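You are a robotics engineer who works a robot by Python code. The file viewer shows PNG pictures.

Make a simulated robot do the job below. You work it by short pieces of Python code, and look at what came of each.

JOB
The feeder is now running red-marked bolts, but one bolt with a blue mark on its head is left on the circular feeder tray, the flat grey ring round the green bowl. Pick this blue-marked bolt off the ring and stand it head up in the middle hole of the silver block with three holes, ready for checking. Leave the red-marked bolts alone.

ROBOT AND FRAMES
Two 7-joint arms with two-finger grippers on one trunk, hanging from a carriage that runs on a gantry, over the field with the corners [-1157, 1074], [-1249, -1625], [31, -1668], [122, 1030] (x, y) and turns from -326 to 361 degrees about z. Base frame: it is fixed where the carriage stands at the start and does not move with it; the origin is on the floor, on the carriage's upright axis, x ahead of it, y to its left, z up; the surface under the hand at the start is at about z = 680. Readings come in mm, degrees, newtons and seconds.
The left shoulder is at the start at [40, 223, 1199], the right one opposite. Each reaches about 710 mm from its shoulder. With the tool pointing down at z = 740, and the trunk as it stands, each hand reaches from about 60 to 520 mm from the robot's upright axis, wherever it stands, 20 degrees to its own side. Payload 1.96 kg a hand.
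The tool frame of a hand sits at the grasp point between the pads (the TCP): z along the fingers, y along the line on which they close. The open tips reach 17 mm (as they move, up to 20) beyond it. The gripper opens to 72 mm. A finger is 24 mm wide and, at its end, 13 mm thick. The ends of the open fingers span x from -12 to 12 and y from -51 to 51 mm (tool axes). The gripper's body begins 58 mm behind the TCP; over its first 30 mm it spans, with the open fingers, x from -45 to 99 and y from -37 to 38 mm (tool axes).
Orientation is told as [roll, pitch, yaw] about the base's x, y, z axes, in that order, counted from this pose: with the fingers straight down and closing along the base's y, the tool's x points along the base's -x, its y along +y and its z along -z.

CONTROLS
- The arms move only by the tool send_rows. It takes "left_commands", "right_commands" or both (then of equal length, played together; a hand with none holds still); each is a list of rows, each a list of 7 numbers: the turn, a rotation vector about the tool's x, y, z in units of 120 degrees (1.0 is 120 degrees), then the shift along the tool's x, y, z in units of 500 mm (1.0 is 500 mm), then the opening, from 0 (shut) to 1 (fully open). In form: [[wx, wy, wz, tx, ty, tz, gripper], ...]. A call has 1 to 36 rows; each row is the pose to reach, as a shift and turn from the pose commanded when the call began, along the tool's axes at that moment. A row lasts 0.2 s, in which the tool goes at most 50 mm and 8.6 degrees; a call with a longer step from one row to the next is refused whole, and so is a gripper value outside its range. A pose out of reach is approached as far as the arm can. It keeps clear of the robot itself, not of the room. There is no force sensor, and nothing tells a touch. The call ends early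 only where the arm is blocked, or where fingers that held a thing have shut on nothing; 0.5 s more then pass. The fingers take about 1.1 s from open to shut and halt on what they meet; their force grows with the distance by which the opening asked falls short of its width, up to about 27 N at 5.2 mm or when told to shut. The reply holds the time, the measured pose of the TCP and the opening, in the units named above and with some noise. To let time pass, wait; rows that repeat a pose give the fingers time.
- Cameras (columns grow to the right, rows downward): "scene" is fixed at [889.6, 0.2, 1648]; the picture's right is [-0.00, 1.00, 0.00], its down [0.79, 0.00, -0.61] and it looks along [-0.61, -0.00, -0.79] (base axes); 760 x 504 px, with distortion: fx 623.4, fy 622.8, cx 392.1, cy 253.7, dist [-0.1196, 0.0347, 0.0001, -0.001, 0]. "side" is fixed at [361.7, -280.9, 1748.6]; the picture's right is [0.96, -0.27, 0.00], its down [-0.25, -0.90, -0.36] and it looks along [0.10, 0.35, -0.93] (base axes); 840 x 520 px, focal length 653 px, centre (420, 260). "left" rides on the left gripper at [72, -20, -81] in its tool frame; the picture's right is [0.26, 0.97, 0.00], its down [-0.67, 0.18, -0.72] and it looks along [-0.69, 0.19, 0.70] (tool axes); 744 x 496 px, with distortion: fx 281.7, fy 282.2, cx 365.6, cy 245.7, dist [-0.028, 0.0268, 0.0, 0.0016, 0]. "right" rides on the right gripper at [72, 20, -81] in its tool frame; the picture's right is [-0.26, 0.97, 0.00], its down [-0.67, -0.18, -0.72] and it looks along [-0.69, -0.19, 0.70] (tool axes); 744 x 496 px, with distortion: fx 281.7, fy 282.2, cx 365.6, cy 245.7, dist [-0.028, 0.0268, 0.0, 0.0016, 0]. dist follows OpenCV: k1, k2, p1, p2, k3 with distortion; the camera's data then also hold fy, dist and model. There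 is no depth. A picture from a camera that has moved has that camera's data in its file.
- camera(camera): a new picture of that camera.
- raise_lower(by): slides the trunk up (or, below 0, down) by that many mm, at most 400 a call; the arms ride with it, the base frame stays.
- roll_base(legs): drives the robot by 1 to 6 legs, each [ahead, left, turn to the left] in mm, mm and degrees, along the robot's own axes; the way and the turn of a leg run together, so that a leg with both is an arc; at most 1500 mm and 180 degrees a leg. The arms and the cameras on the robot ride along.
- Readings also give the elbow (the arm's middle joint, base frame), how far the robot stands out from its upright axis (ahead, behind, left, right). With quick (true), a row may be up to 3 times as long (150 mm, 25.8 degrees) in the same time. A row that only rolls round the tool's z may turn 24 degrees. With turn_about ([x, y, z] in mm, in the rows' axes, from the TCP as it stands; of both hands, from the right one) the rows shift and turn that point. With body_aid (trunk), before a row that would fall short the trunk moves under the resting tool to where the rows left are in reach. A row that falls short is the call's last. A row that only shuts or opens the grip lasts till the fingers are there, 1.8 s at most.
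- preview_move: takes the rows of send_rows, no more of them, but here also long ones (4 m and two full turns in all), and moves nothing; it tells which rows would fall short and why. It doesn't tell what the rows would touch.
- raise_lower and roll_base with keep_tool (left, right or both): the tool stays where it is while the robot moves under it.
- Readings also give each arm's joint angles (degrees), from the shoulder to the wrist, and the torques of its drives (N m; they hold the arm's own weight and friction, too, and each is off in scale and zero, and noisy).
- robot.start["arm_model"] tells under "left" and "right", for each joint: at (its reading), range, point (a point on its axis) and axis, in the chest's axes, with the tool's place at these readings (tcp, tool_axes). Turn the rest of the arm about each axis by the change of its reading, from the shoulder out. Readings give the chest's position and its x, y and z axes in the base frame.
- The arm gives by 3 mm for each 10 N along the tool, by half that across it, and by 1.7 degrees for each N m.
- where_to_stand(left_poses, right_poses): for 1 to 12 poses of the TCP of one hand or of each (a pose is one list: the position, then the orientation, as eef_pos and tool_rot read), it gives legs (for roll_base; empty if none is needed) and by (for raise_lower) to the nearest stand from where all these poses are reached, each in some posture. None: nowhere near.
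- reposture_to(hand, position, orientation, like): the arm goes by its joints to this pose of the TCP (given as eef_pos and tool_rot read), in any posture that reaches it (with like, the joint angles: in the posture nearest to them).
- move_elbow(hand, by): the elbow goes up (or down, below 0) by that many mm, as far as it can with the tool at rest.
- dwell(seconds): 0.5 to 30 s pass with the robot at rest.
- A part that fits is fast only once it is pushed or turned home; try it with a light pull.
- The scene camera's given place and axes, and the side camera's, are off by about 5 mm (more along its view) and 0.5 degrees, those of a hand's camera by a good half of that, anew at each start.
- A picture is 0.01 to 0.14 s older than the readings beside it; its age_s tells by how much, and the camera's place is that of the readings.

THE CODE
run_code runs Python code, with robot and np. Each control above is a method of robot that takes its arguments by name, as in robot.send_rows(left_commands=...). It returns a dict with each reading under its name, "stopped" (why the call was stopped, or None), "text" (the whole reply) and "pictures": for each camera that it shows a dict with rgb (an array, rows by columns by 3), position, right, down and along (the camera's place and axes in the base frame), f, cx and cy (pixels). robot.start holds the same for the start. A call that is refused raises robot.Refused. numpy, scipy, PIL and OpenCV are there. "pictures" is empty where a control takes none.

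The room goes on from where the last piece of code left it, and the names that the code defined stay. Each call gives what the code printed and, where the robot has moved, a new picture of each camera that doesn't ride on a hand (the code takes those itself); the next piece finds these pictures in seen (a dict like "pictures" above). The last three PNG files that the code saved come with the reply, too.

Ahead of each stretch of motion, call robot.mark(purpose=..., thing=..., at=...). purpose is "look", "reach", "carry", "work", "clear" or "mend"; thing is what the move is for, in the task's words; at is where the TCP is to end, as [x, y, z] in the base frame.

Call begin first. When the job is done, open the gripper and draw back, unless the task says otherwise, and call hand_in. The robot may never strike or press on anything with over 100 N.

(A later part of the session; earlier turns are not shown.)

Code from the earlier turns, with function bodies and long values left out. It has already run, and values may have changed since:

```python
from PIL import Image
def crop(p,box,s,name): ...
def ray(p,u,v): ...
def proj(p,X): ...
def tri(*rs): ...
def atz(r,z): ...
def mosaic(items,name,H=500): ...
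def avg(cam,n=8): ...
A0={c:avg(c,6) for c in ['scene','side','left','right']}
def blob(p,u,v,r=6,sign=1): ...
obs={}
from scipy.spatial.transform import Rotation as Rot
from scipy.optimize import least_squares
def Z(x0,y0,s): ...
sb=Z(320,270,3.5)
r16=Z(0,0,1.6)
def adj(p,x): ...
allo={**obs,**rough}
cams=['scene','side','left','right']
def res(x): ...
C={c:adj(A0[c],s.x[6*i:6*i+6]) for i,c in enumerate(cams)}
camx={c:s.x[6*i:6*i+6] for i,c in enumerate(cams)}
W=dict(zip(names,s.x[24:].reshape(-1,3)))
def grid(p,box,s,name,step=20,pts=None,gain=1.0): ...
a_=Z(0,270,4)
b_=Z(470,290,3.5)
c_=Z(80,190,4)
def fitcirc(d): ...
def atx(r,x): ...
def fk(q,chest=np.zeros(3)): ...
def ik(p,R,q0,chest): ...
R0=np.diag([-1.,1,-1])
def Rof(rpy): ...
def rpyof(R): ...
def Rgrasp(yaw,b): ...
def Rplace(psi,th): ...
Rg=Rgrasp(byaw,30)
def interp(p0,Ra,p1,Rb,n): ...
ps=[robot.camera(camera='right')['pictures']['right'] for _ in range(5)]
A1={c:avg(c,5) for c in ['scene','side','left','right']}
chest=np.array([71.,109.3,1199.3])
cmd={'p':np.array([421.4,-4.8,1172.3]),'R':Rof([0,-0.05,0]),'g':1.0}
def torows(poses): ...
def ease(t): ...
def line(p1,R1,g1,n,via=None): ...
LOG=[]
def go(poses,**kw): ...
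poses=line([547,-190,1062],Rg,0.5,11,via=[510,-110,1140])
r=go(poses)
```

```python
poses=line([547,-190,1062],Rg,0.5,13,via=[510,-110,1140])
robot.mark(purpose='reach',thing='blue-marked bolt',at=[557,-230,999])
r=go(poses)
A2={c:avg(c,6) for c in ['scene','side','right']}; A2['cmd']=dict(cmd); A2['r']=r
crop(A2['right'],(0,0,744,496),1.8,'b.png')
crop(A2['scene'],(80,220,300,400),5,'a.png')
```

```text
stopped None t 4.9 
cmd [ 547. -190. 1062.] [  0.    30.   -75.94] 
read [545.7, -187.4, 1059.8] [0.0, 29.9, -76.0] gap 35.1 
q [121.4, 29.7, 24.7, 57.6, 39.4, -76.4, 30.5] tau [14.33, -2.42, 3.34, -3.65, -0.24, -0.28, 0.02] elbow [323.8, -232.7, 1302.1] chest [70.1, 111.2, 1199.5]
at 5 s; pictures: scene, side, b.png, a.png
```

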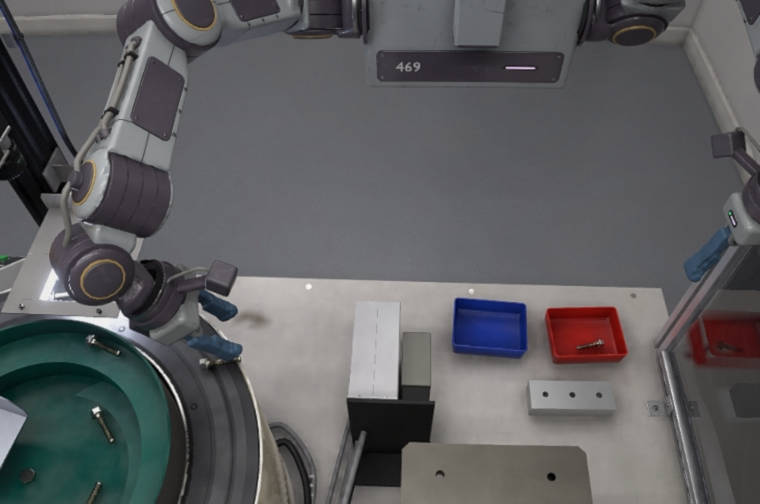

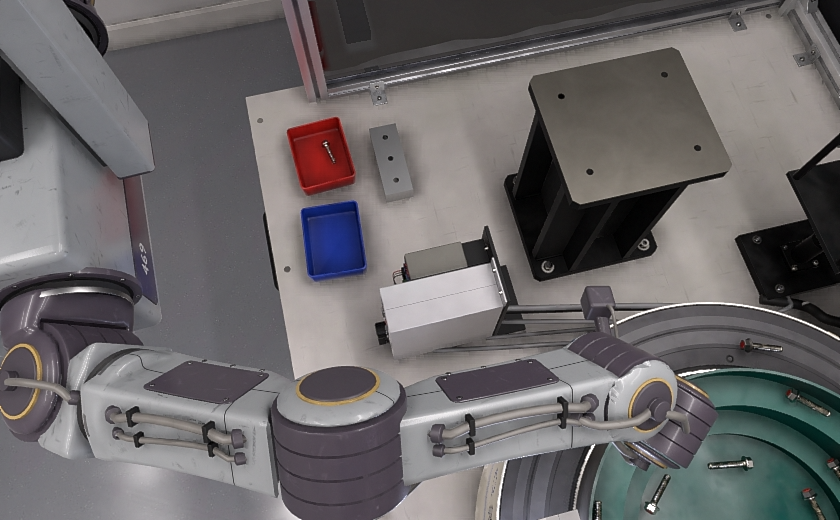

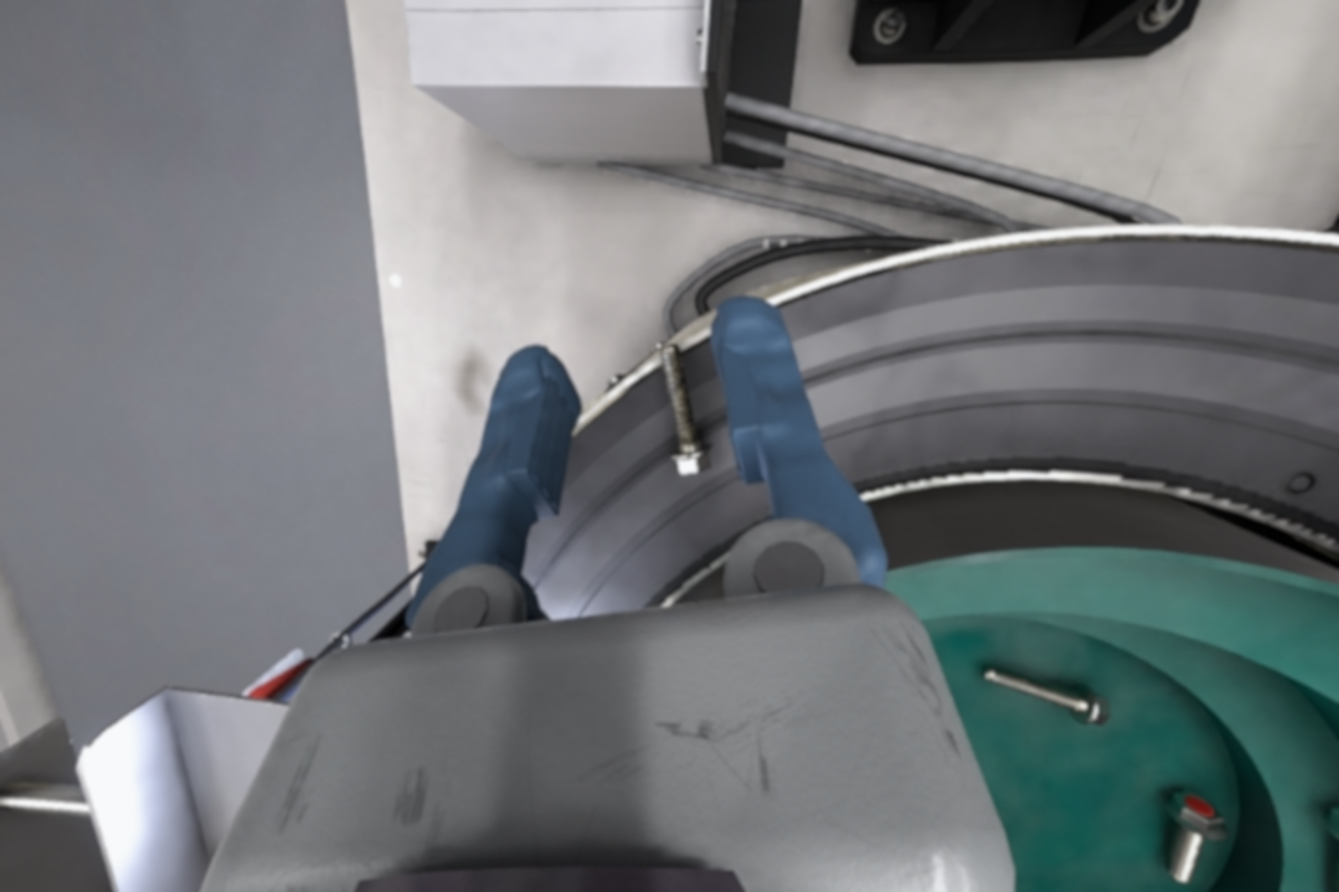

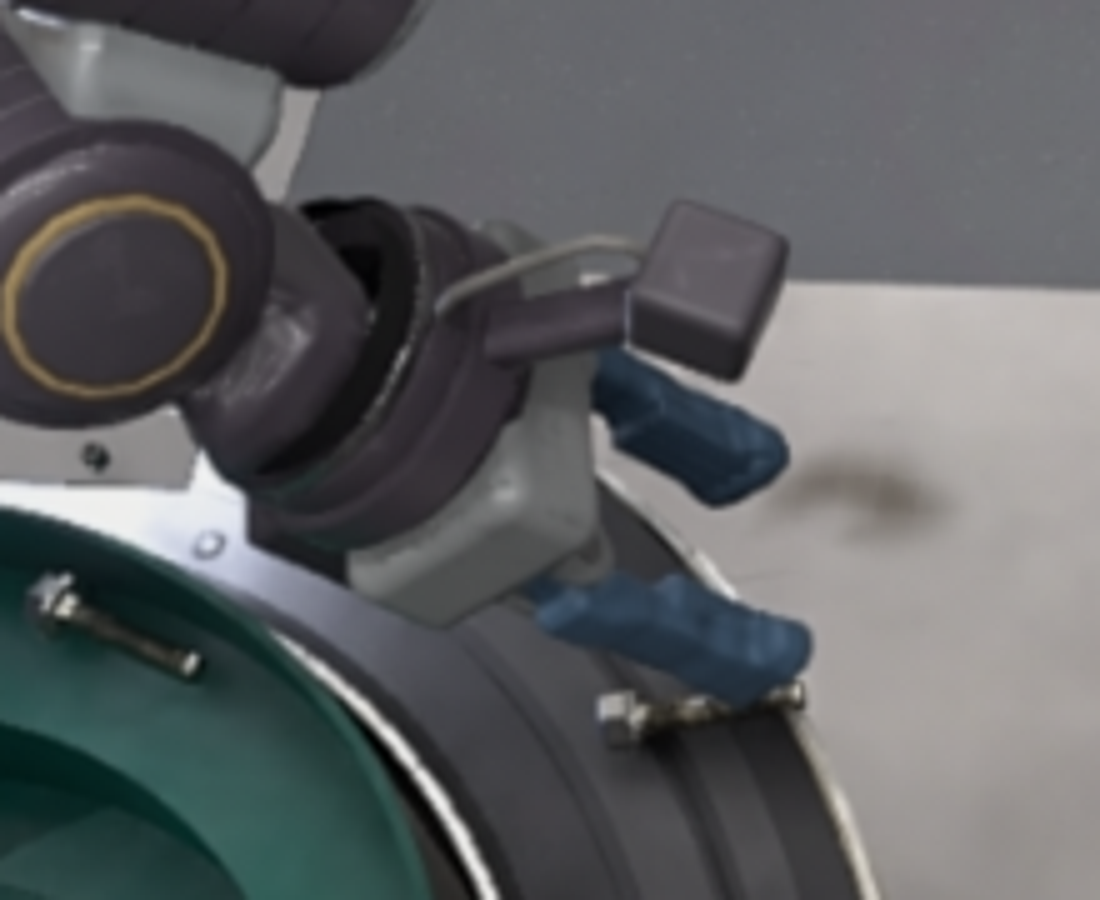

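```python
print(fk(r['right_joint angles'],chest)[0],fk([162.6, 8.3, 37.3, 106.3, 35.2, -59.6, 3.3],chest)[0])
def camtool(p,R):
    Rc=np.c_[p['right'],p['down'],p['along']]
    return R.T@Rc
print(camtool(A2['right'],Rof(r['right_tool_rot']))*100, A2['right']['position']-Rg@np.array([72,20,-81.]))
print(A0['right']['position']-R0@np.array([72,20,-81.]),A1['right']['position']-R0@np.array([72,20,-81.]))
grid(A2['right'],(260,150,460,300),7,'a.png',step=10,gain=1.3)
S2=adj(A2['scene'],camx['scene'])
pp=np.array([546,-188,1060.5])
pts=[(np.array([pp+Rg@np.array([x,y,z]) for x in (-12,0,12) for z in (-20,-10,0,10,20) for y in (-17.5-z*0.22,17.5+z*0.22)]),(255,0,0))]
grid(S2,(180,280,260,375),11,'b.png',step=10,gain=1.7,pts=pts)
crop(A2['right'],(444,0,744,300),4,'c.png')
```

```text
[ 545.14 -189.73 1060.68] [ 420.71   -4.48 1172.68]
[[-26.21 -67.48 -68.98]
 [ 96.5  -18.25 -18.82]
 [  0.12 -71.5   69.91]] [ 546.01 -188.76 1060.95]
[ 349.5 -115.5 1172.8] [ 422.6   -4.3 1172.8]
at 5 s; pictures: a.png, b.png, c.png
```

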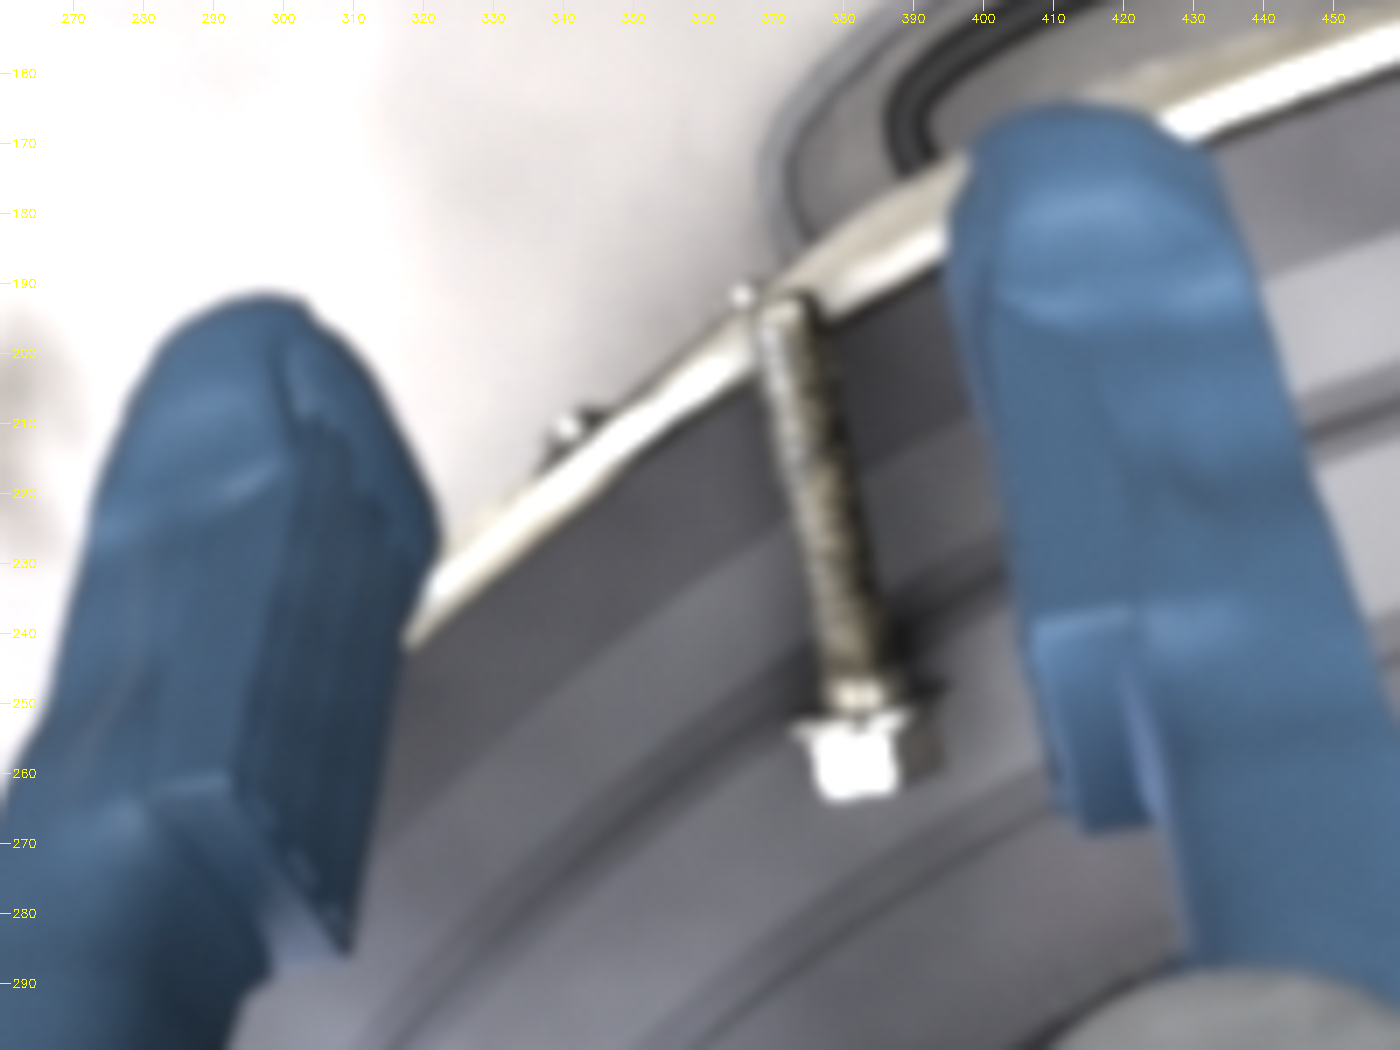

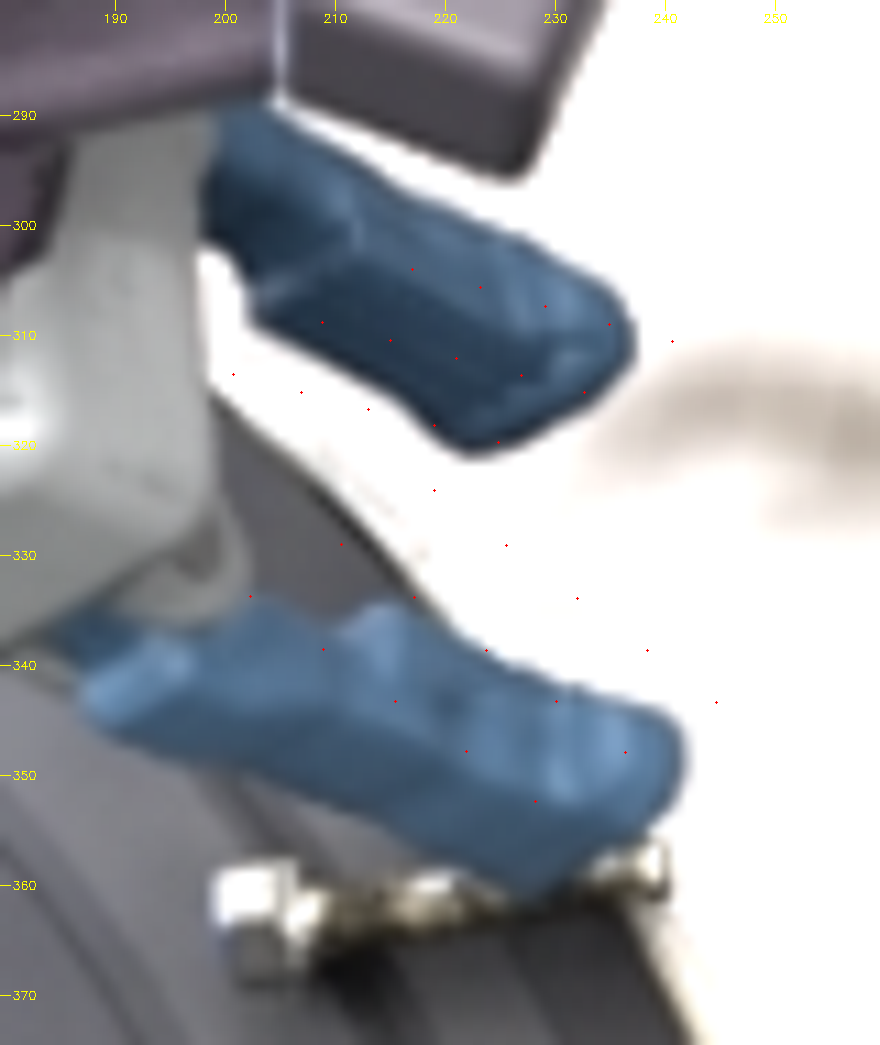

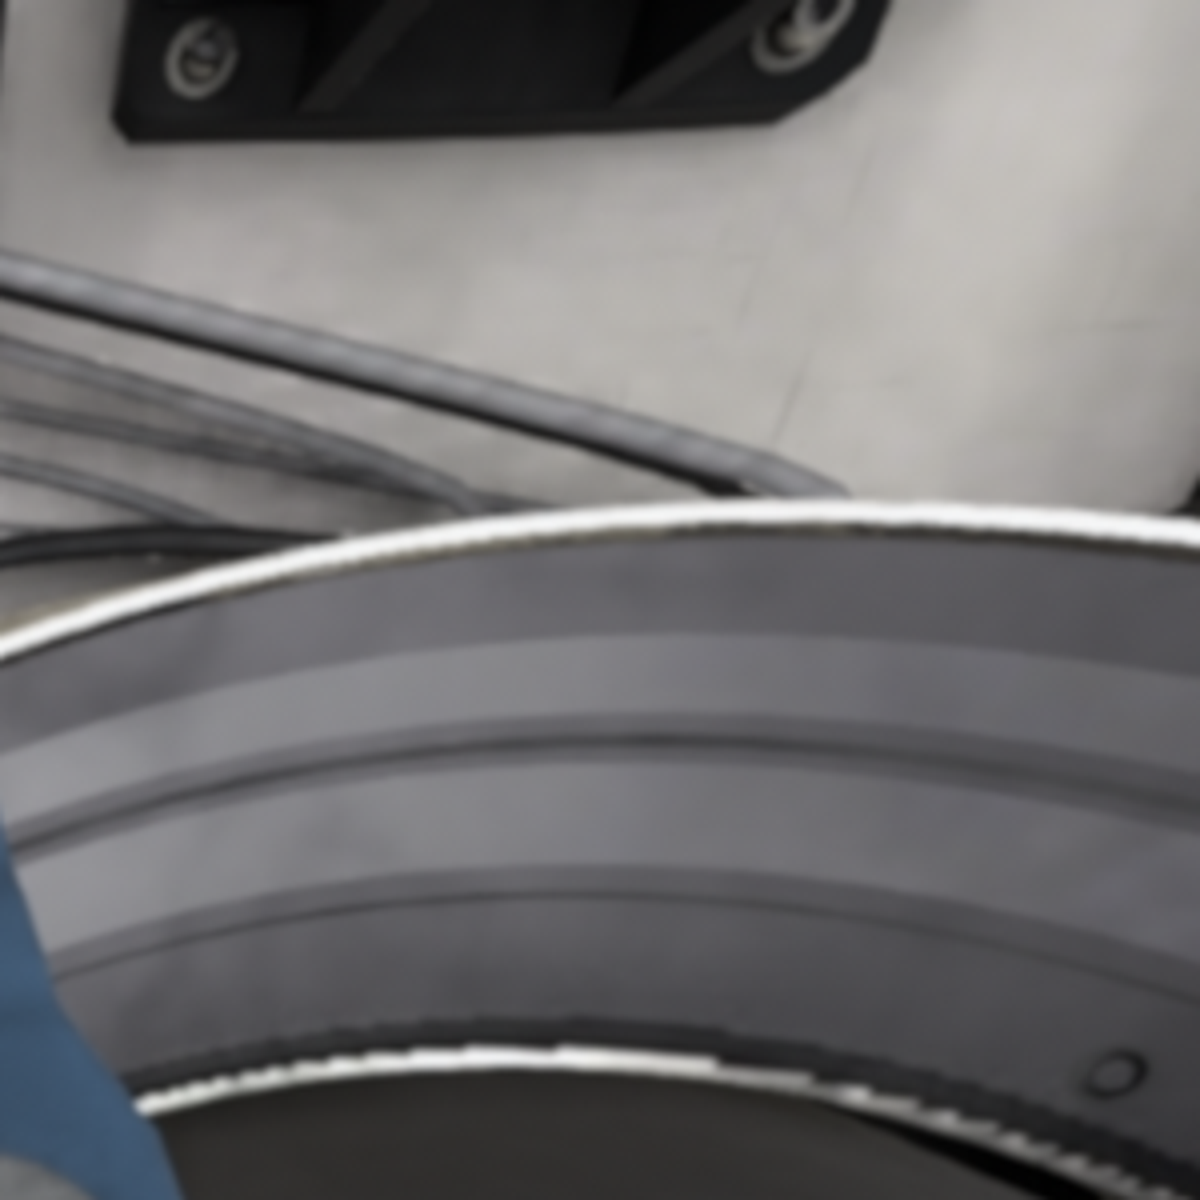

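```python
OFF={'right':np.array([72,20,-81.]),'left':np.array([72,-20,-81.])}
r18=Z(0,0,1.8); za=Z(260,150,7); zc=Z(444,0,4)
V={'scene':dict(p=A0['scene'],cam='scene'),'side':dict(p=A0['side'],cam='side'),
   'left':dict(p=A0['left'],cam='left',tcp=np.array([459.,242.3,1159.7]),R=R0),
   'right':dict(p=A0['right'],cam='right',tcp=np.array([349.8,-114.1,1172.2]),R=R0),
   'l1':dict(p=A1['left'],cam='left',tcp=(np.array([530.9,352.1,1161.6])+A1['left']['position']-R0@OFF['left']+np.array([530.2,351.5,1160]))/3,R=R0),
   'r1':dict(p=A1['right'],cam='right',tcp=np.array([421.3,-4.6,1172.4]),R=R0),
   'r2':dict(p=A2['right'],cam='right',tcp=np.array([545.9,-188.9,1060.8]),R=Rg)}
O={k:{c:(uv,0.25 if k in obs else 0.7) for c,uv in d.items()} for k,d in allo.items()}
def add(k,v,uv,s=0.7): O.setdefault(k,{})[v]=(np.array(uv,float),s)
def addb(k,v,uv,r=6,sign=1,s=0.3): add(k,v,blob(V[v]['p'],*uv,r,sign),s)
addb('h1','r1',r16(862,9)+[0,1],5,s=0.6); addb('p2','r1',r16(853,401),7); addb('p4','r1',r16(827,491))
addb('p1','l1',r16(51,272),10); addb('p2','l1',r16(272,320),8); addb('p3','l1',r16(147,424),7); addb('p4','l1',r16(300,448),7)
addb('th','l1',r16(484,355),12); addb('th','left',r16(541,397),11)
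addb('t2','r2',r18(395,281),7,-1)
for c in ('scene','side'): O['t2'][c]=(O['t2'][c][0],0.3)
add('wc1','r2',r18(413,86)); add('wc1','r1',r16(497,39)); add('bhead','r1',r16(367,382),1.0)
add('t3','scene',blob(A2['scene'],471,291,6,-1),0.3); add('t3','side',blob(A2['side'],287,269,5),0.3)
add('s2','r2',zc(1115,1073),0.4); add('s2','side',b_(909,241),0.3)
add('s1','scene',a_(777,546),0.3); add('s1','side',b_(494,383),0.3)
add('bk1','r1',r16(822,2),5); O['bk1'].pop('r1'); add('bk4','r1',r16(828,51))
add('hoods1','r1',r16(165,410)); add('hoods2','r1',r16(52,430)); add('red1','r1',r16(153,319),1)
add('hex','r1',r16(304,481)); add('hex','scene',a_(110,823))
add('bhead','r2',za(873,762),1); add('btip','r2',za(782,293),1)
add('chute','scene',a_(112,585)); add('chute','r1',r16(250,481))
CIR={'outer':[('scene',a_,[(600,62),(750,130),(880,247),(1000,462),(1043,700),(1028,900)]),('side',b_,[(97,750),(150,520),(380,200),(620,78),(850,46),(1200,126)]),('right',c_,[(550,61),(900,132),(1285,480)]),('r2',zc,[(30,632),(300,562),(600,520),(900,512),(1180,530)]),('r2',za,[(450,573),(700,363)])],
 'rim':[('scene',a_,[(600,372),(670,550),(680,700),(640,890)]),('side',b_,[(422,720),(480,535),(620,380),(800,290)]),('right',c_,[(860,397),(970,448),(1060,520)]),('r2',r18,[(900,570),(1000,552),(1110,547),(1230,558),(1330,580)])]}
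TP={}   # points fixed in the tool frame: name -> list of (view, pose view, uv, sigma)
def mkcam(v,xc,dt):
    p=v['p']
    if 'tcp' not in v: return adj(p,xc)
    R=v['R']; q=adj(p,np.r_[0,0,0,R@xc[3:]]); q['position']=v['tcp']+dt+R@(OFF[v['cam']]+xc[:3]); return q
def bundle(verbose=True):
    global CV,W,camx,DT,CI,WT
    vn=list(V); hv=[n for n in vn if 'tcp' in V[n]]; names=list(O); tn=list(TP); cn=list(CIR)
    C0={n:mkcam(V[n],np.zeros(6),0) for n in vn}
    X0=np.array([W[k] if k in W else tri(*[ray(C0[c],*uv) for c,(uv,s) in O[k].items()])[0] for k in names])
    x0=np.r_[np.zeros(24+3*len(hv)),X0.ravel(),np.zeros(3*len(tn)),691,-412,980,270,691,-412,1020,178]
    def un(x):
        cx={c:x[6*i:6*i+6] for i,c in enumerate(cams)}; i=24
        dt=dict(zip(hv,x[i:i+3*len(hv)].reshape(-1,3))); i+=3*len(hv)
        X=dict(zip(names,x[i:i+3*len(names)].reshape(-1,3))); i+=3*len(names)
        T=dict(zip(tn,x[i:i+3*len(tn)].reshape(-1,3))); i+=3*len(tn)
        return cx,dt,X,T,dict(zip(cn,x[i:].reshape(-1,4))),{n:mkcam(V[n],cx[V[n]['cam']],dt.get(n,0)) for n in vn}
    def res(x):
        cx,dt,X,T,ci,Cv=un(x); r=[]
        for c in cams:
            s=1 if c in('scene','side') else 0.55
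            r+=list(cx[c][:3]/(4*s))+list(cx[c][3:]/(0.35*s))
        for n in hv: r+=list(dt[n]/V[n].get('s',0.5))
        for n in vn:
            ks=[k for k in names if n in O[k]]
            if ks:
                uv=proj(Cv[n],np.array([X[k] for k in ks]))
                r+=list(((uv-np.array([O[k][n][0] for k in ks]))/np.array([[O[k][n][1]] for k in ks])).ravel())
        for k in tn:
            for n,pv,uv,s in TP[k]: r+=list((proj(Cv[n],V[pv]['tcp']+dt[pv]+V[pv]['R']@T[k])[0]-uv)/s)
        for k in cn:
            for n,f,l in CIR[k]:
                for uv in l: r.append((np.linalg.norm(atz(ray(Cv[n],*f(*uv)),ci[k][2])[:2]-ci[k][:2])-ci[k][3])/(0.7 if k=='outer' else 1.2))
        r+=list((ci['outer'][:2]-ci['rim'][:2])/3)
        r+=[(X['h1'][2]-X['h3'][2])/0.2,(X['p1'][2]-X['p4'][2])/0.3,(X['p2'][2]-X['p3'][2])/0.3,(X['t1'][2]-X['t2'][2])/0.3,(X['t1'][2]-X['t3'][2])/0.3,(X['t1'][2]-X['th'][2])/1]
        r+=EXTRA(X,T,dt)
        return np.array(r)
    s=least_squares(res,x0,loss='soft_l1',f_scale=2,x_scale='jac')
    camx,DT,W,WT,CI,CV=un(s.x)
    print('cost',s.cost,len(s.fun)-len(s.x)); print(camx); print(DT); print(CI); print(WT)
    for k in names:
        e=[np.round(np.linalg.norm(proj(CV[c],W[k])[0]-uv),1).item() for c,(uv,_) in O[k].items()]
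        if verbose or max(e)>1.2: print(k,W[k],e)
EXTRA=lambda X,T,dt:[]
bundle()
```

```text
cost 53.81794454057476 144
{'scene': array([ 3.3 , -2.08,  2.98,  0.04, -0.48, -0.29]), 'side': array([-1.41, -2.04, -9.26, -0.23, -0.01, -0.36]), 'left': array([ 2.89, -2.23,  1.82, -0.12,  0.42,  0.01]), 'right': array([-0.11,  4.84, -2.55,  0.14, -0.16,  0.2 ])}
{'left': array([ 0.01, -0.13, -0.  ]), 'right': array([ 0.39, -0.47,  0.18]), 'l1': array([-0.14,  0.02, -0.09]), 'r1': array([-0.32,  0.64, -0.06]), 'r2': array([0.05, 0.06, 0.02])}
{'outer': array([ 687.26, -412.41,  980.85,  268.39]), 'rim': array([ 687.59, -412.87, 1020.96,  180.14])}
{}
h1 [467.63 251.14 708.31] [0.0, 0.1, 0.1, 0.1, 0.8]
h2 [469.22 296.09 708.08] [0.1, 0.1, 0.0, 0.0]
h3 [470.89 340.91 708.29] [0.1, 0.1, 0.0, 0.1]
p1 [683.87  50.37 986.98] [0.4, 0.1, 0.1, 0.3, 0.2]
p2 [688.89 169.89 986.45] [0.5, 0.3, 0.2, 0.1, 0.2]
p3 [833.57  44.74 986.75] [0.2, 0.1, 0.0, 0.2]
p4 [837.74 164.23 986.85] [0.1, 0.2, 0.3, 0.1]
t1 [255.51 458.82 677.93] [0.1, 0.1]
hoodc [ 513.73 -327.3  1027.86] [0.3, 0.2]
hoods1 [ 506.66 -350.98 1031.73] [0.6, 0.7, 0.9]
hoods2 [ 502.04 -451.35 1032.1 ] [0.2, 0.7, 0.5]
hoodw1 [ 424.19 -350.74 1029.98] [0.6, 0.4]
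hoodw2 [ 421.84 -430.64 1029.67] [0.4, 0.3]
hoodb [ 344.41 -321.59 1027.57] [0.7, 0.4]
red1 [ 455.18 -340.18  988.53] [0.2, 0.6, 1.0]
bhead [ 554.02 -225.76  989.81] [0.5, 0.5, 0.7, 1.1, 0.6]
btip [ 543.68 -182.83  982.7 ] [0.5, 0.1, 0.3, 0.3]
wc1 [382.19 -54.6  861.4 ] [0.3, 0.6, 0.4, 0.8]
wc2 [384.42  11.42 860.6 ] [0.1, 0.1]
gc2 [433.54  55.95 853.23] [0.4, 1.3, 1.0]
gc3 [517.1   53.36 851.36] [0.2, 0.3, 0.2]
bp1 [546.91 -61.37 879.46] [0.8, 0.4]
bp2 [555.64  55.88 879.25] [1.3, 0.7, 2.0]
bk1 [441.52 227.67 707.29] [0.3, 0.5, 0.2]
bk2 [447.59 366.82 707.98] [0.4, 0.4, 0.3]
bk3 [497.39 364.24 709.06] [0.2, 0.5, 0.3]
bk4 [491.73 225.03 707.99] [0.2, 0.4, 0.2, 0.3]
t2 [ 229.79 -157.16  677.78] [0.6, 0.5, 0.2]
th [960.46 296.52 677.97] [0.1, 0.1]
t3 [244.09 150.05 678.08] [0.6, 0.5]
s2 [ 756.65 -223.85  978.92] [0.0, 0.0]
s1 [ 604.35 -230.1   979.27] [0.1, 0.1]
hex [ 687.86 -411.64  969.39] [0.2, 0.2]
chute [ 631.36 -411.65 1005.05] [0.0, 0.0]
at 5 s; pictures: none, as the robot has not moved
```

```python
zb=Z(180,280,11); z1=lambda u,v: Z(330,110,700/90)(u-636,v)
TP['A']=[('r2','r2',za(232,775),0.8),('scene','r2',zb(362,245),0.6)]
TP['B']=[('r2','r2',za(352,955),0.8),('scene','r2',zb(252,322),0.8)]
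TP['C']=[('r2','r2',za(1028,622),0.8),('scene','r2',zb(397,603),0.8)]
TP['D']=[('r2','r2',za(1085,834),0.8)]
TP['E']=[('scene','r1',z1(968,441),0.6),('scene','right',Z(230,60,5.5)(211,319),0.6)]
TP['F']=[('scene','r1',z1(1215,441),0.6),('scene','right',Z(230,60,5.5)(368,319),0.6)]
def EXTRA(X,T,dt):
    m=np.array([1,-1,1]);n=np.array([-1,1,1])
    return list((T['A']-m*T['C'])/0.1)+list((T['A']-n*T['B'])/0.2)+list((T['B']-m*T['D'])/0.1)+list((T['E']-m*T['F'])/0.2)+[(T['E'][0]+44.5)/0.6,(T['E'][2]+58)/0.6]
bundle(False)
for k in ['bhead','btip','s1','s2','h2','t1']: print(k,W[k])
```

```text
cost 59.76860457034308 162
{'scene': array([ 3.57, -2.32,  5.5 ,  0.05, -0.47, -0.23]), 'side': array([-1.88, -3.15, -6.8 , -0.21, -0.02, -0.33]), 'left': array([ 3.47, -2.42, -0.06, -0.1 ,  0.4 , -0.02]), 'right': array([ 0.52,  4.48, -4.68,  0.15, -0.18,  0.2 ])}
{'left': array([-0.04, -0.16,  0.07]), 'right': array([ 0.33, -0.49,  0.14]), 'l1': array([-0.1 ,  0.05, -0.07]), 'r1': array([-0.15,  0.55, -0.26]), 'r2': array([-0.05,  0.15,  0.11])}
{'outer': array([ 687.44, -413.27,  982.43,  268.77]), 'rim': array([ 687.69, -413.79, 1022.72,  180.35])}
{'A': array([  7.84, -20.22, -20.95]), 'B': array([ -7.83, -20.3 , -20.97]), 'C': array([  7.84,  20.21, -20.95]), 'D': array([ -7.84,  20.31, -20.98]), 'E': array([-44.68, -15.05, -57.62]), 'F': array([-44.7 ,  15.05, -57.59])}
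bp2 [555.34  55.5  881.06] [1.3, 0.7, 2.0]
bhead [ 553.81 -226.45  991.58]
btip [ 543.44 -183.45  984.47]
s1 [ 604.3  -230.78  980.97]
s2 [ 756.55 -224.44  980.99]
h2 [468.69 295.73 710.17]
t1 [254.76 458.33 680.15]
at 5 s; pictures: none, as the robot has not moved
```

```python
def toolcam(n):
    v=V[n];q=dict(CV[n]);R=v['R']
    q['position']=R.T@(q['position']-v['tcp']-DT[n])
    for k in ['right','down','along']: q[k]=R.T@q[k]
    return q
def intool(p,n,rgb=None):
    v=V[n];q=dict(p);R=v['R']
    q['position']=R.T@(q['position']-v['tcp']-DT[n])
    for k in ['right','down','along']: q[k]=R.T@q[k]
    if rgb is not None: q['rgb']=rgb
    return q
TC=toolcam('r2'); print({k:TC[k] for k in ['position','right','down','along']})
def mir(r,m): m=np.array(m);return r[0]*m,r[1]*m
print('pivot',tri(ray(TC,*r18(789,568)),mir(ray(TC,*r18(462,606)),[1,-1,1])))
print('bevel start',tri(ray(TC,*za(297,418)),mir(ray(TC,*za(420,560)),[-1,1,1])))
def enh(p,box,s,lo,hi,pts=None):
    q=dict(p); g=p['rgb'][...,2]; q['rgb']=np.dstack([np.clip((g-lo)/(hi-lo),0,1)*255]*3); return grid(q,box,s,None,step=10,pts=pts)
a=enh(TC,(265,180,335,295),8,40,150); b=enh(toolcam('r1'),(228,195,298,310),8,30,110); c=enh(A1['left'],(425,205,495,320),8,30,110)
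Image.fromarray(np.hstack([a,b,c])).save('a.png')
ST1=intool(CV['scene'],'r1',A1['scene']['rgb']); ST2=intool(CV['scene'],'r2',A2['scene']['rgb']); STl=intool(CV['scene'],'l1',A1['scene']['rgb'])
Image.fromarray(np.hstack([enh(ST2,(195,285,245,325),16,40,150),enh(STl,(678,235,728,275+10),12.8,40,150)])).save('b.png')
print(ST1['position'],ST2['position'],STl['position'])
```

```text
{'position': array([ 72.52,  24.48, -85.68]), 'right': array([-0.27,  0.96,  0.  ]), 'down': array([-0.67, -0.18, -0.72]), 'along': array([-0.69, -0.19,  0.7 ])}
pivot (array([  8.93,  25.13, -49.57]), [np.float64(0.41), np.float64(0.41)])
bevel start (array([  6.95, -20.96,   9.67]), [np.float64(1.28), np.float64(1.28)])
[-472.02    1.92 -481.36] [ 380.    382.25 -464.87] [-363.04 -354.23 -493.41]
at 5 s; pictures: a.png, b.png
```

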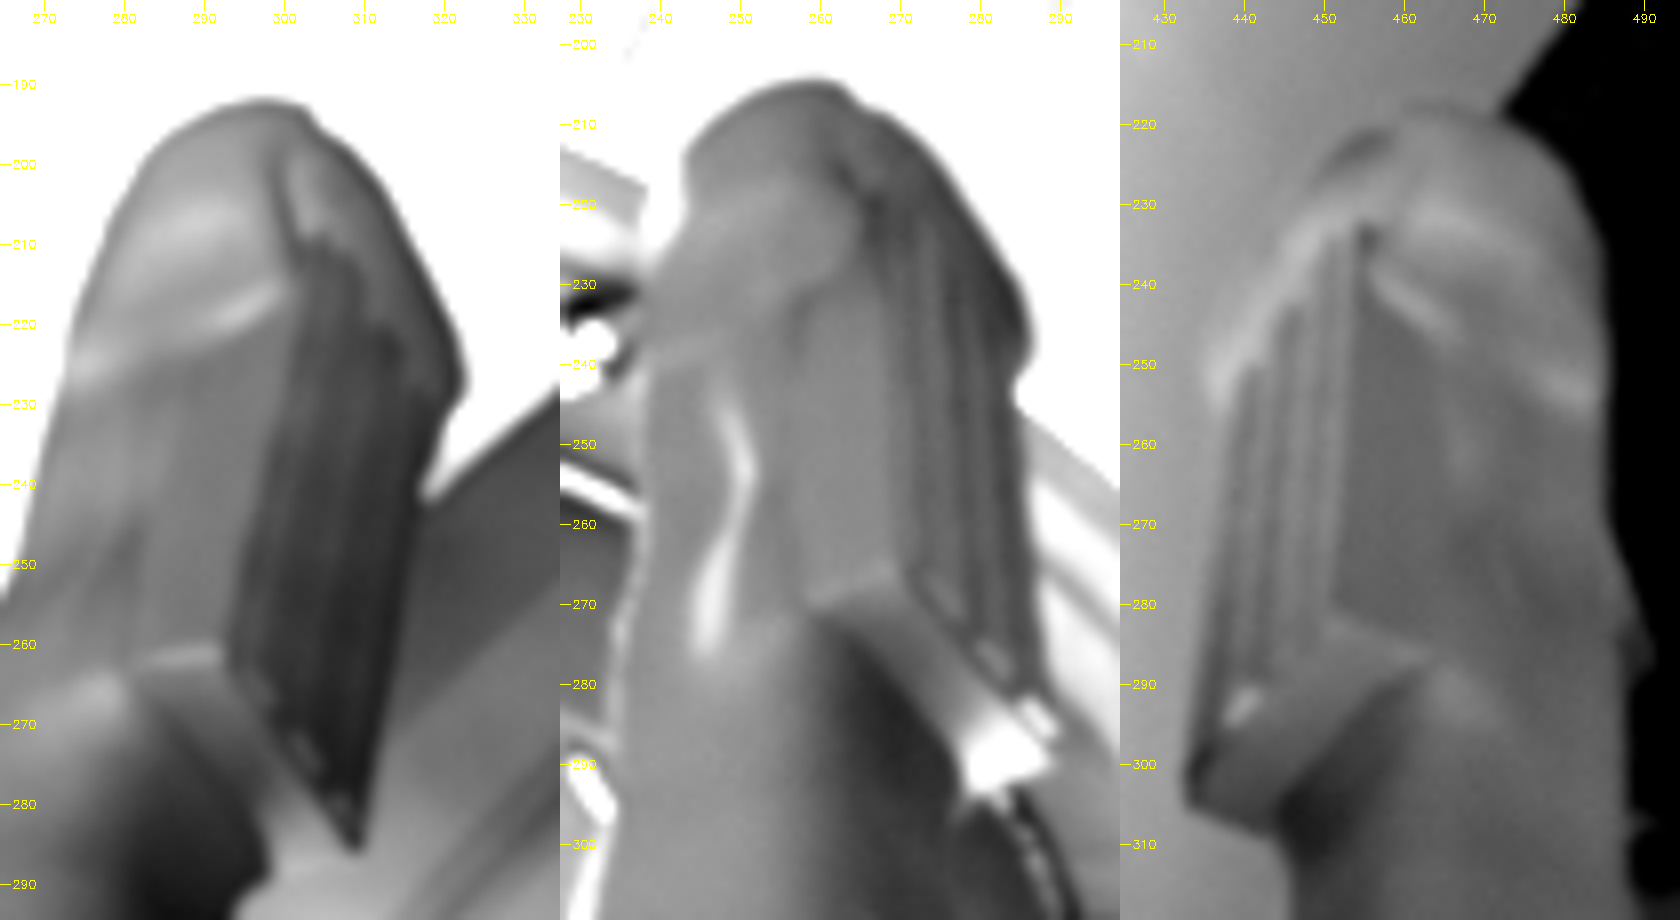

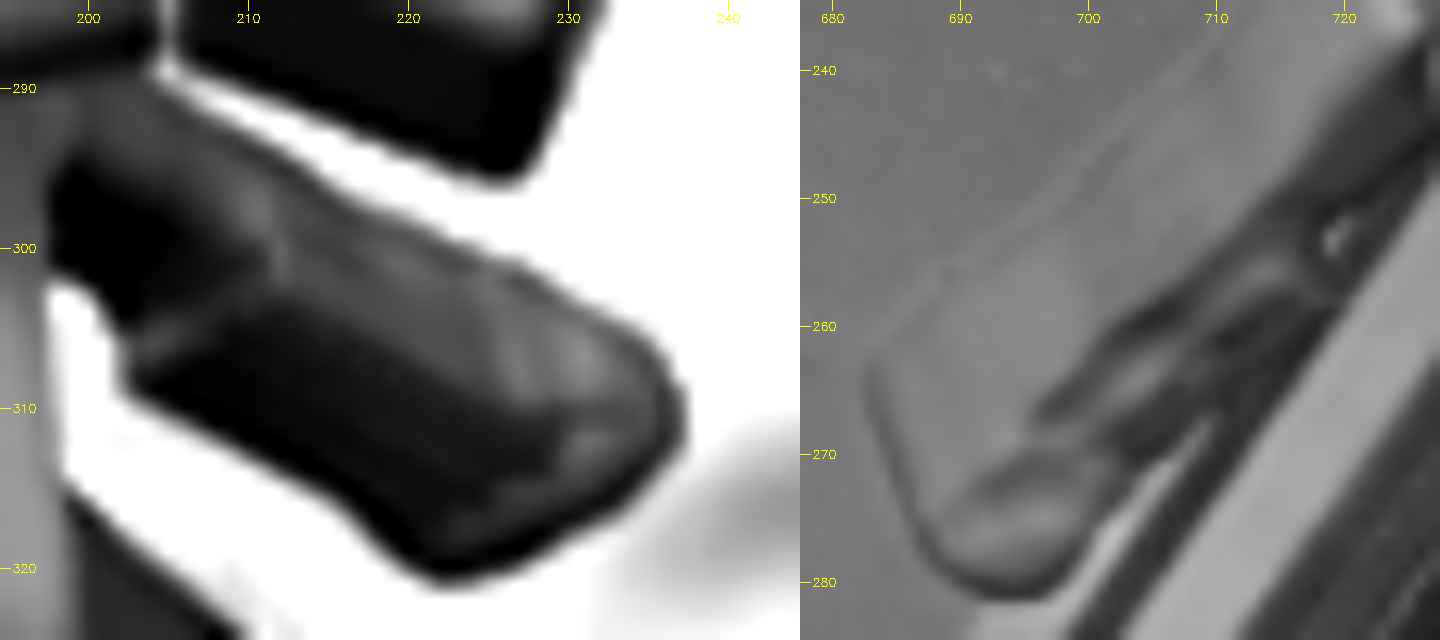

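```python
e0=Z(265,180,8); e1=lambda u,v: Z(228,195,8)(u-560,v)
print('35 top',[atx(ray(TC,*e0(*uv)),7.85)[1:] for uv in [(224,655),(258,460),(290,290),(297,250),(280,190),(275,140)]])
print('35 bot',[atx(ray(TC,*e0(*uv)),-7.85)[1:] for uv in [(362,850),(395,660),(422,500),(440,420),(465,380)]])
print('35 mid',[atx(ray(TC,*e0(*uv)),0)[1:] for uv in [(370,310),(415,250)]])
print('35 R top',[atx(ray(TC,*za(*uv)),7.85)[1:] for uv in [(1028,622),(1005,450),(990,300),(985,230),(990,180)]])
print('72 top',[atx(ray(TC,*e1(*uv)),7.85)[1:] for uv in [(897,565),(892,420),(885,280),(875,215),(840,165)]])
print('72 bot',[atx(ray(TC,*e1(*uv)),-7.85)[1:] for uv in [(1058,745),(1035,600),(1020,410),(1033,340)]])
# silhouettes of the tip
print('tip sil hand',[ (lambda o,d:(o+d*(y-o[1])/d[1]))(*ray(TC,*e0(415,250))) for y in (-18,-20,-22,-24)])
f0=Z(195,285,16)
aty=lambda r,y: r[0]+r[1]*(y-r[0][1])/r[1][1]
print('scene pad outline',[aty(ray(ST2,*f0(*uv)),-18.5)[[0,2]] for uv in [(280,300),(130,400),(350,500),(400,560),(440,585),(500,575),(620,510),(680,450),(560,420),(550,470),(480,520)]])
print('scene body outline',[aty(ray(ST2,*f0(*uv)),-23)[[0,2]] for uv in [(400,560),(440,588),(500,578),(620,515),(685,450),(680,390),(645,335)]])
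print('open tip',[atx(ray(ST1,*z1(*uv)),-9)[1:] for uv in [(785,643),(825,610),(720,585),(1405,645),(1360,605),(1468,585)]])
```

```text
35 top [array([-19.97, -21.54]), array([-20.67,  -9.18]), array([-21.25,   3.49]), array([-21.44,   6.8 ]), array([-23.48,  12.64]), array([-24.69,  17.63])]
35 bot [array([-20.42, -20.83]), array([-20.37,  -8.68]), array([-20.38,   3.11]), array([-20.1 ,   9.56]), array([-18.91,  12.66])]
35 mid [array([-21.29,  10.82]), array([-19.19,  15.44])]
35 R top [array([ 20.09, -20.92]), array([20.15, -8.6 ]), array([20.49,  4.13]), array([20.78, 10.84]), array([21.5 , 15.79])]
72 top [array([-28.99, -21.24]), array([-31.83, -11.6 ]), array([-35.14,  -0.82]), array([-37.29,   4.9 ]), array([-40.94,  10.21])]
72 bot [array([-29.15, -20.09]), array([-32.56, -10.1 ]), array([-36.78,   4.97]), array([-37.24,  10.92])]
tip sil hand [array([  1.97, -18.  ,  12.69]), array([ -1.35, -20.  ,  17.32]), array([ -4.67, -22.  ,  21.95]), array([ -8.  , -24.  ,  26.59])]
scene pad outline [array([  8.38, -22.39]), array([ -6.32, -21.47]), array([-5.29, -0.7 ]), array([-8.29,  7.66]), array([-8.71, 12.26]), array([-5.18, 14.64]), array([ 5.75, 15.06]), array([13.49, 12.65]), array([10.68,  3.27]), array([6.05, 7.4 ]), array([-1.3 ,  8.28])]
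scene body outline [array([-12.65,  12.96]), array([-13.34,  17.9 ]), array([-9.77, 20.31]), array([ 1.12, 20.94]), array([ 9.6 , 18.29]), array([14.4 , 12.29]), array([17.38,  5.23])]
open tip [array([-43.72,  17.77]), array([-37.8 ,  11.07]), array([-52.07,   5.98]), array([43.09, 18.36]), array([36.46, 10.2 ]), array([51.24,  6.17])]
at 5 s; pictures: none, as the robot has not moved
```

```python
def edgepts(p,c,angs,rmax):
    from scipy.ndimage import map_coordinates as mc
    out=[]
    for a in np.radians(angs):
        t=np.arange(0,rmax,0.1);u=c[0]+t*np.cos(a);v=c[1]+t*np.sin(a)
        col=np.array([mc(p['rgb'][...,k],[v,u],order=1) for k in range(3)])
        lin=(col/255)**2.2
        bl=(col[2]-col[0])/(col[2]+col[0]+1)
        i=np.argmax(bl<0.12)
        if i<25 or i>len(t)-25: continue
        seg=col[0][i-22:i+22]; g=np.abs(np.gradient(seg))**2; j=(g*np.arange(44)).sum()/g.sum()
        tt=t[i-22]+0.1*j; out.append((c[0]+tt*np.cos(a),c[1]+tt*np.sin(a)))
    return np.array(out)
TC1=toolcam('r1'); SS1=intool(CV['side'],'r1',A1['side']['rgb'])
sil=[(TC,-1,0,edgepts(TC,(297,222),range(-170,15,12),40)),(TC,1,0,edgepts(TC,(417,190),range(-170,-20,12),40)),
     (ST2,-1,0,edgepts(ST2,(228,312),range(-50,140,15),16)),(ST2,1,0,edgepts(ST2,(233,350),list(range(-50,30,15)),16)),
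     (TC1,-1,1,edgepts(TC1,(262,233),range(-130,10,12),40)),
     (ST1,-1,1,edgepts(ST1,(348.5,185),range(0,181,15),14)),(ST1,1,1,edgepts(ST1,(429,185),range(0,181,15),14)),
     (SS1,-1,1,edgepts(SS1,(414,237),range(-20,181,15),20))]
piv=np.array([25,-49.6])
def sdf(X,sg,st,x):
    L,a0,a1,rr,hl,f=x[:6]; a=np.radians([a0,a1][st]); c=piv+L*np.array([np.sin(a),np.cos(a)])
    d=np.stack([np.hypot(sg*X[...,1]-c[0],X[...,2]-c[1])-rr+f,np.abs(X[...,0]-x[6])-hl+f],-1)
    return np.linalg.norm(np.maximum(d,0),axis=-1)+np.minimum(d.max(-1),0)-f
RS=[]
for p,sg,st,pts in sil:
    Xs=[]
    for uv in pts:
        o,d=ray(p,*uv); t0=(np.array([0,sg*(25+19*st),12])-o)@d
        Xs.append(o+np.outer(t0+np.arange(-20,20,0.1),d))
    RS.append((np.array(Xs),sg,st))
rf=lambda x: np.concatenate([sdf(X,sg,st,x).min(1) for X,sg,st in RS])
s=least_squares(rf,[63,0,17,7,12,5,0],loss='soft_l1',f_scale=0.5); print(s.x); tipx=s.x
for X,sg,st in RS: print(sg,st,np.round(sdf(X,sg,st,s.x).min(1),1))
Image.fromarray(np.hstack([grid(TC,(260,150,460,260),5,None,pts=[(sil[0][3],(255,0,0)),(sil[1][3],(255,0,0))]),grid(ST2,(200,300,255,355),10,None,pts=[(sil[2][3],(255,0,0)),(sil[3][3],(255,0,0))])])).save('a.png')
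```

```text
[61.55  1.3  18.32  8.14 12.99  7.56 -0.48]
-1 0 [ 2.   0.8 -0.  -0.4 -0.2 -0.1  0.2  0.5 -0.2 -0.2 -0.   0.  -0.  -0.1
 -0.2 -0.4]
1 0 [ 0.3  0.  -0.1  0.4  0.6  0.2 -0.2 -0.4 -0.5 -0.4  0.2 -0.1  0.2]
-1 0 [-0.6 -0.4 -0.1  0.2 -0.2 -0.3  0.1  0.1 -0.   0.1 -0.1 -0.2 -0.3]
1 0 [-0.3  0.3  0.2 -0.3 -0.8 -1. ]
-1 1 [-0.2 -0.   0.3  0.5 -0.4 -0.3 -0.1 -0.  -0.  -0.1 -0.1 -0.5]
-1 1 [-0.7 -0.5 -0.3 -0.3 -0.   0.7  0.7  0.2  0.1 -0.  -0.   0.3  0.3]
1 1 [-1.  -0.7 -0.8 -0.7 -0.3  0.1  0.8  1.3  1.1  0.7  0.9  0.7  0.7]
-1 1 [-0.9 -0.6 -0.1  0.3  0.1  0.2  0.2  0.1  0.3  0.3  0.6  0.4  0.5  0.2]
at 5 s; pictures: a.png
```

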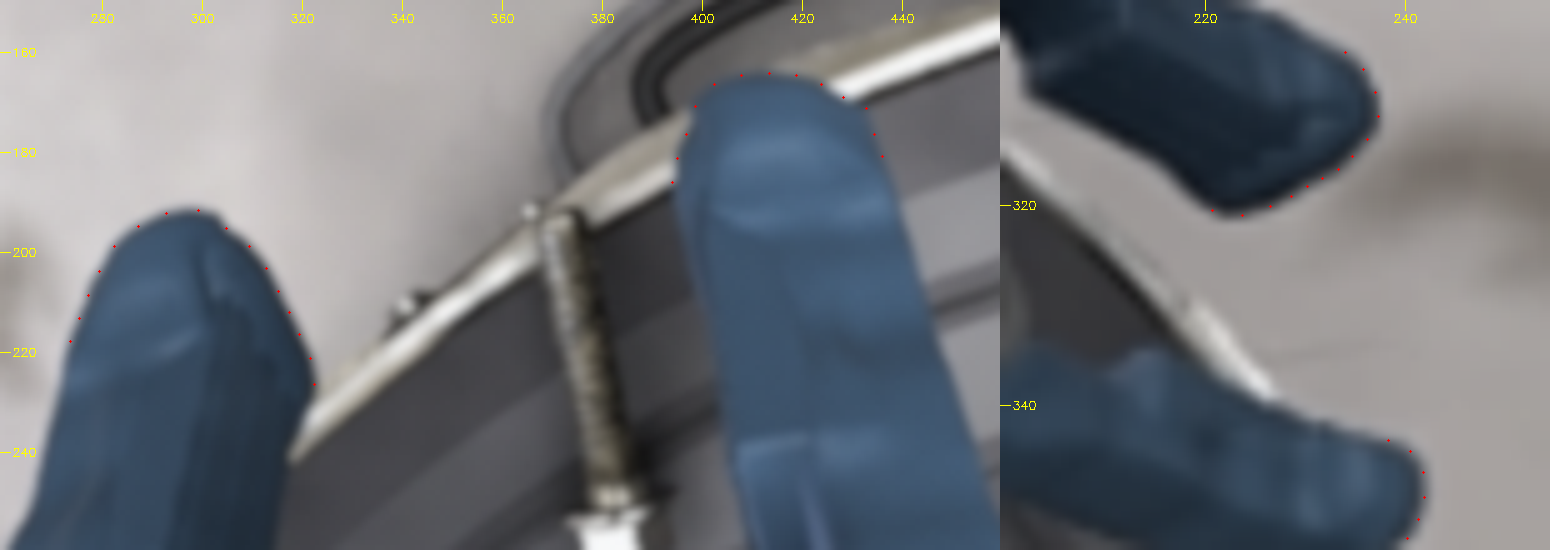

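```python
p=CV['r2']
fl=atz(ray(p,384,250.7),988.6); tp=atz(ray(p,371.3,191.5),984.4)
print(fl,tp,np.linalg.norm(tp-fl),np.degrees(np.arctan2(*(tp-fl)[1::-1])))
print('flange dia',np.linalg.norm(atz(ray(p,373,254),988.6)-atz(ray(p,395,247.5),988.6)))
def boltpts(fl,tp,rs=3,rf=7.1):
    a=(tp-fl)/np.linalg.norm(tp-fl); u=np.cross(a,[0.1,0.3,1]);u/=np.linalg.norm(u);v=np.cross(a,u)
    ring=lambda c,r,n: c+r*(np.outer(np.cos(np.linspace(0,6.283,n)),u)+np.outer(np.sin(np.linspace(0,6.283,n)),v))
    return [(ring(fl,rf,30),(255,0,0)),(np.vstack([ring(fl+(tp-fl)*t,rs,14) for t in (0.33,0.66,1)]),(0,255,0)),(ring(fl-7.3*a,5.6,20),(0,200,255))]
B=boltpts(fl,tp)
Image.fromarray(np.hstack([grid(p,(355,182,405,272),8,None,10,B),grid(CV['side'],(535,360,585,420),12,None,10,B),grid(CV['scene'],(193,330,248,390),12,None,10,B)])).save('a.png')
grid(CV['right'],(310,230,365,275),14,'b.png',10,B);
```

```text
[ 553.2  -222.43  988.6 ] [ 543.32 -183.31  984.4 ] 40.56276111085174 104.17818758574053
flange dia 15.813621491505673
at 5 s; pictures: a.png, b.png
```

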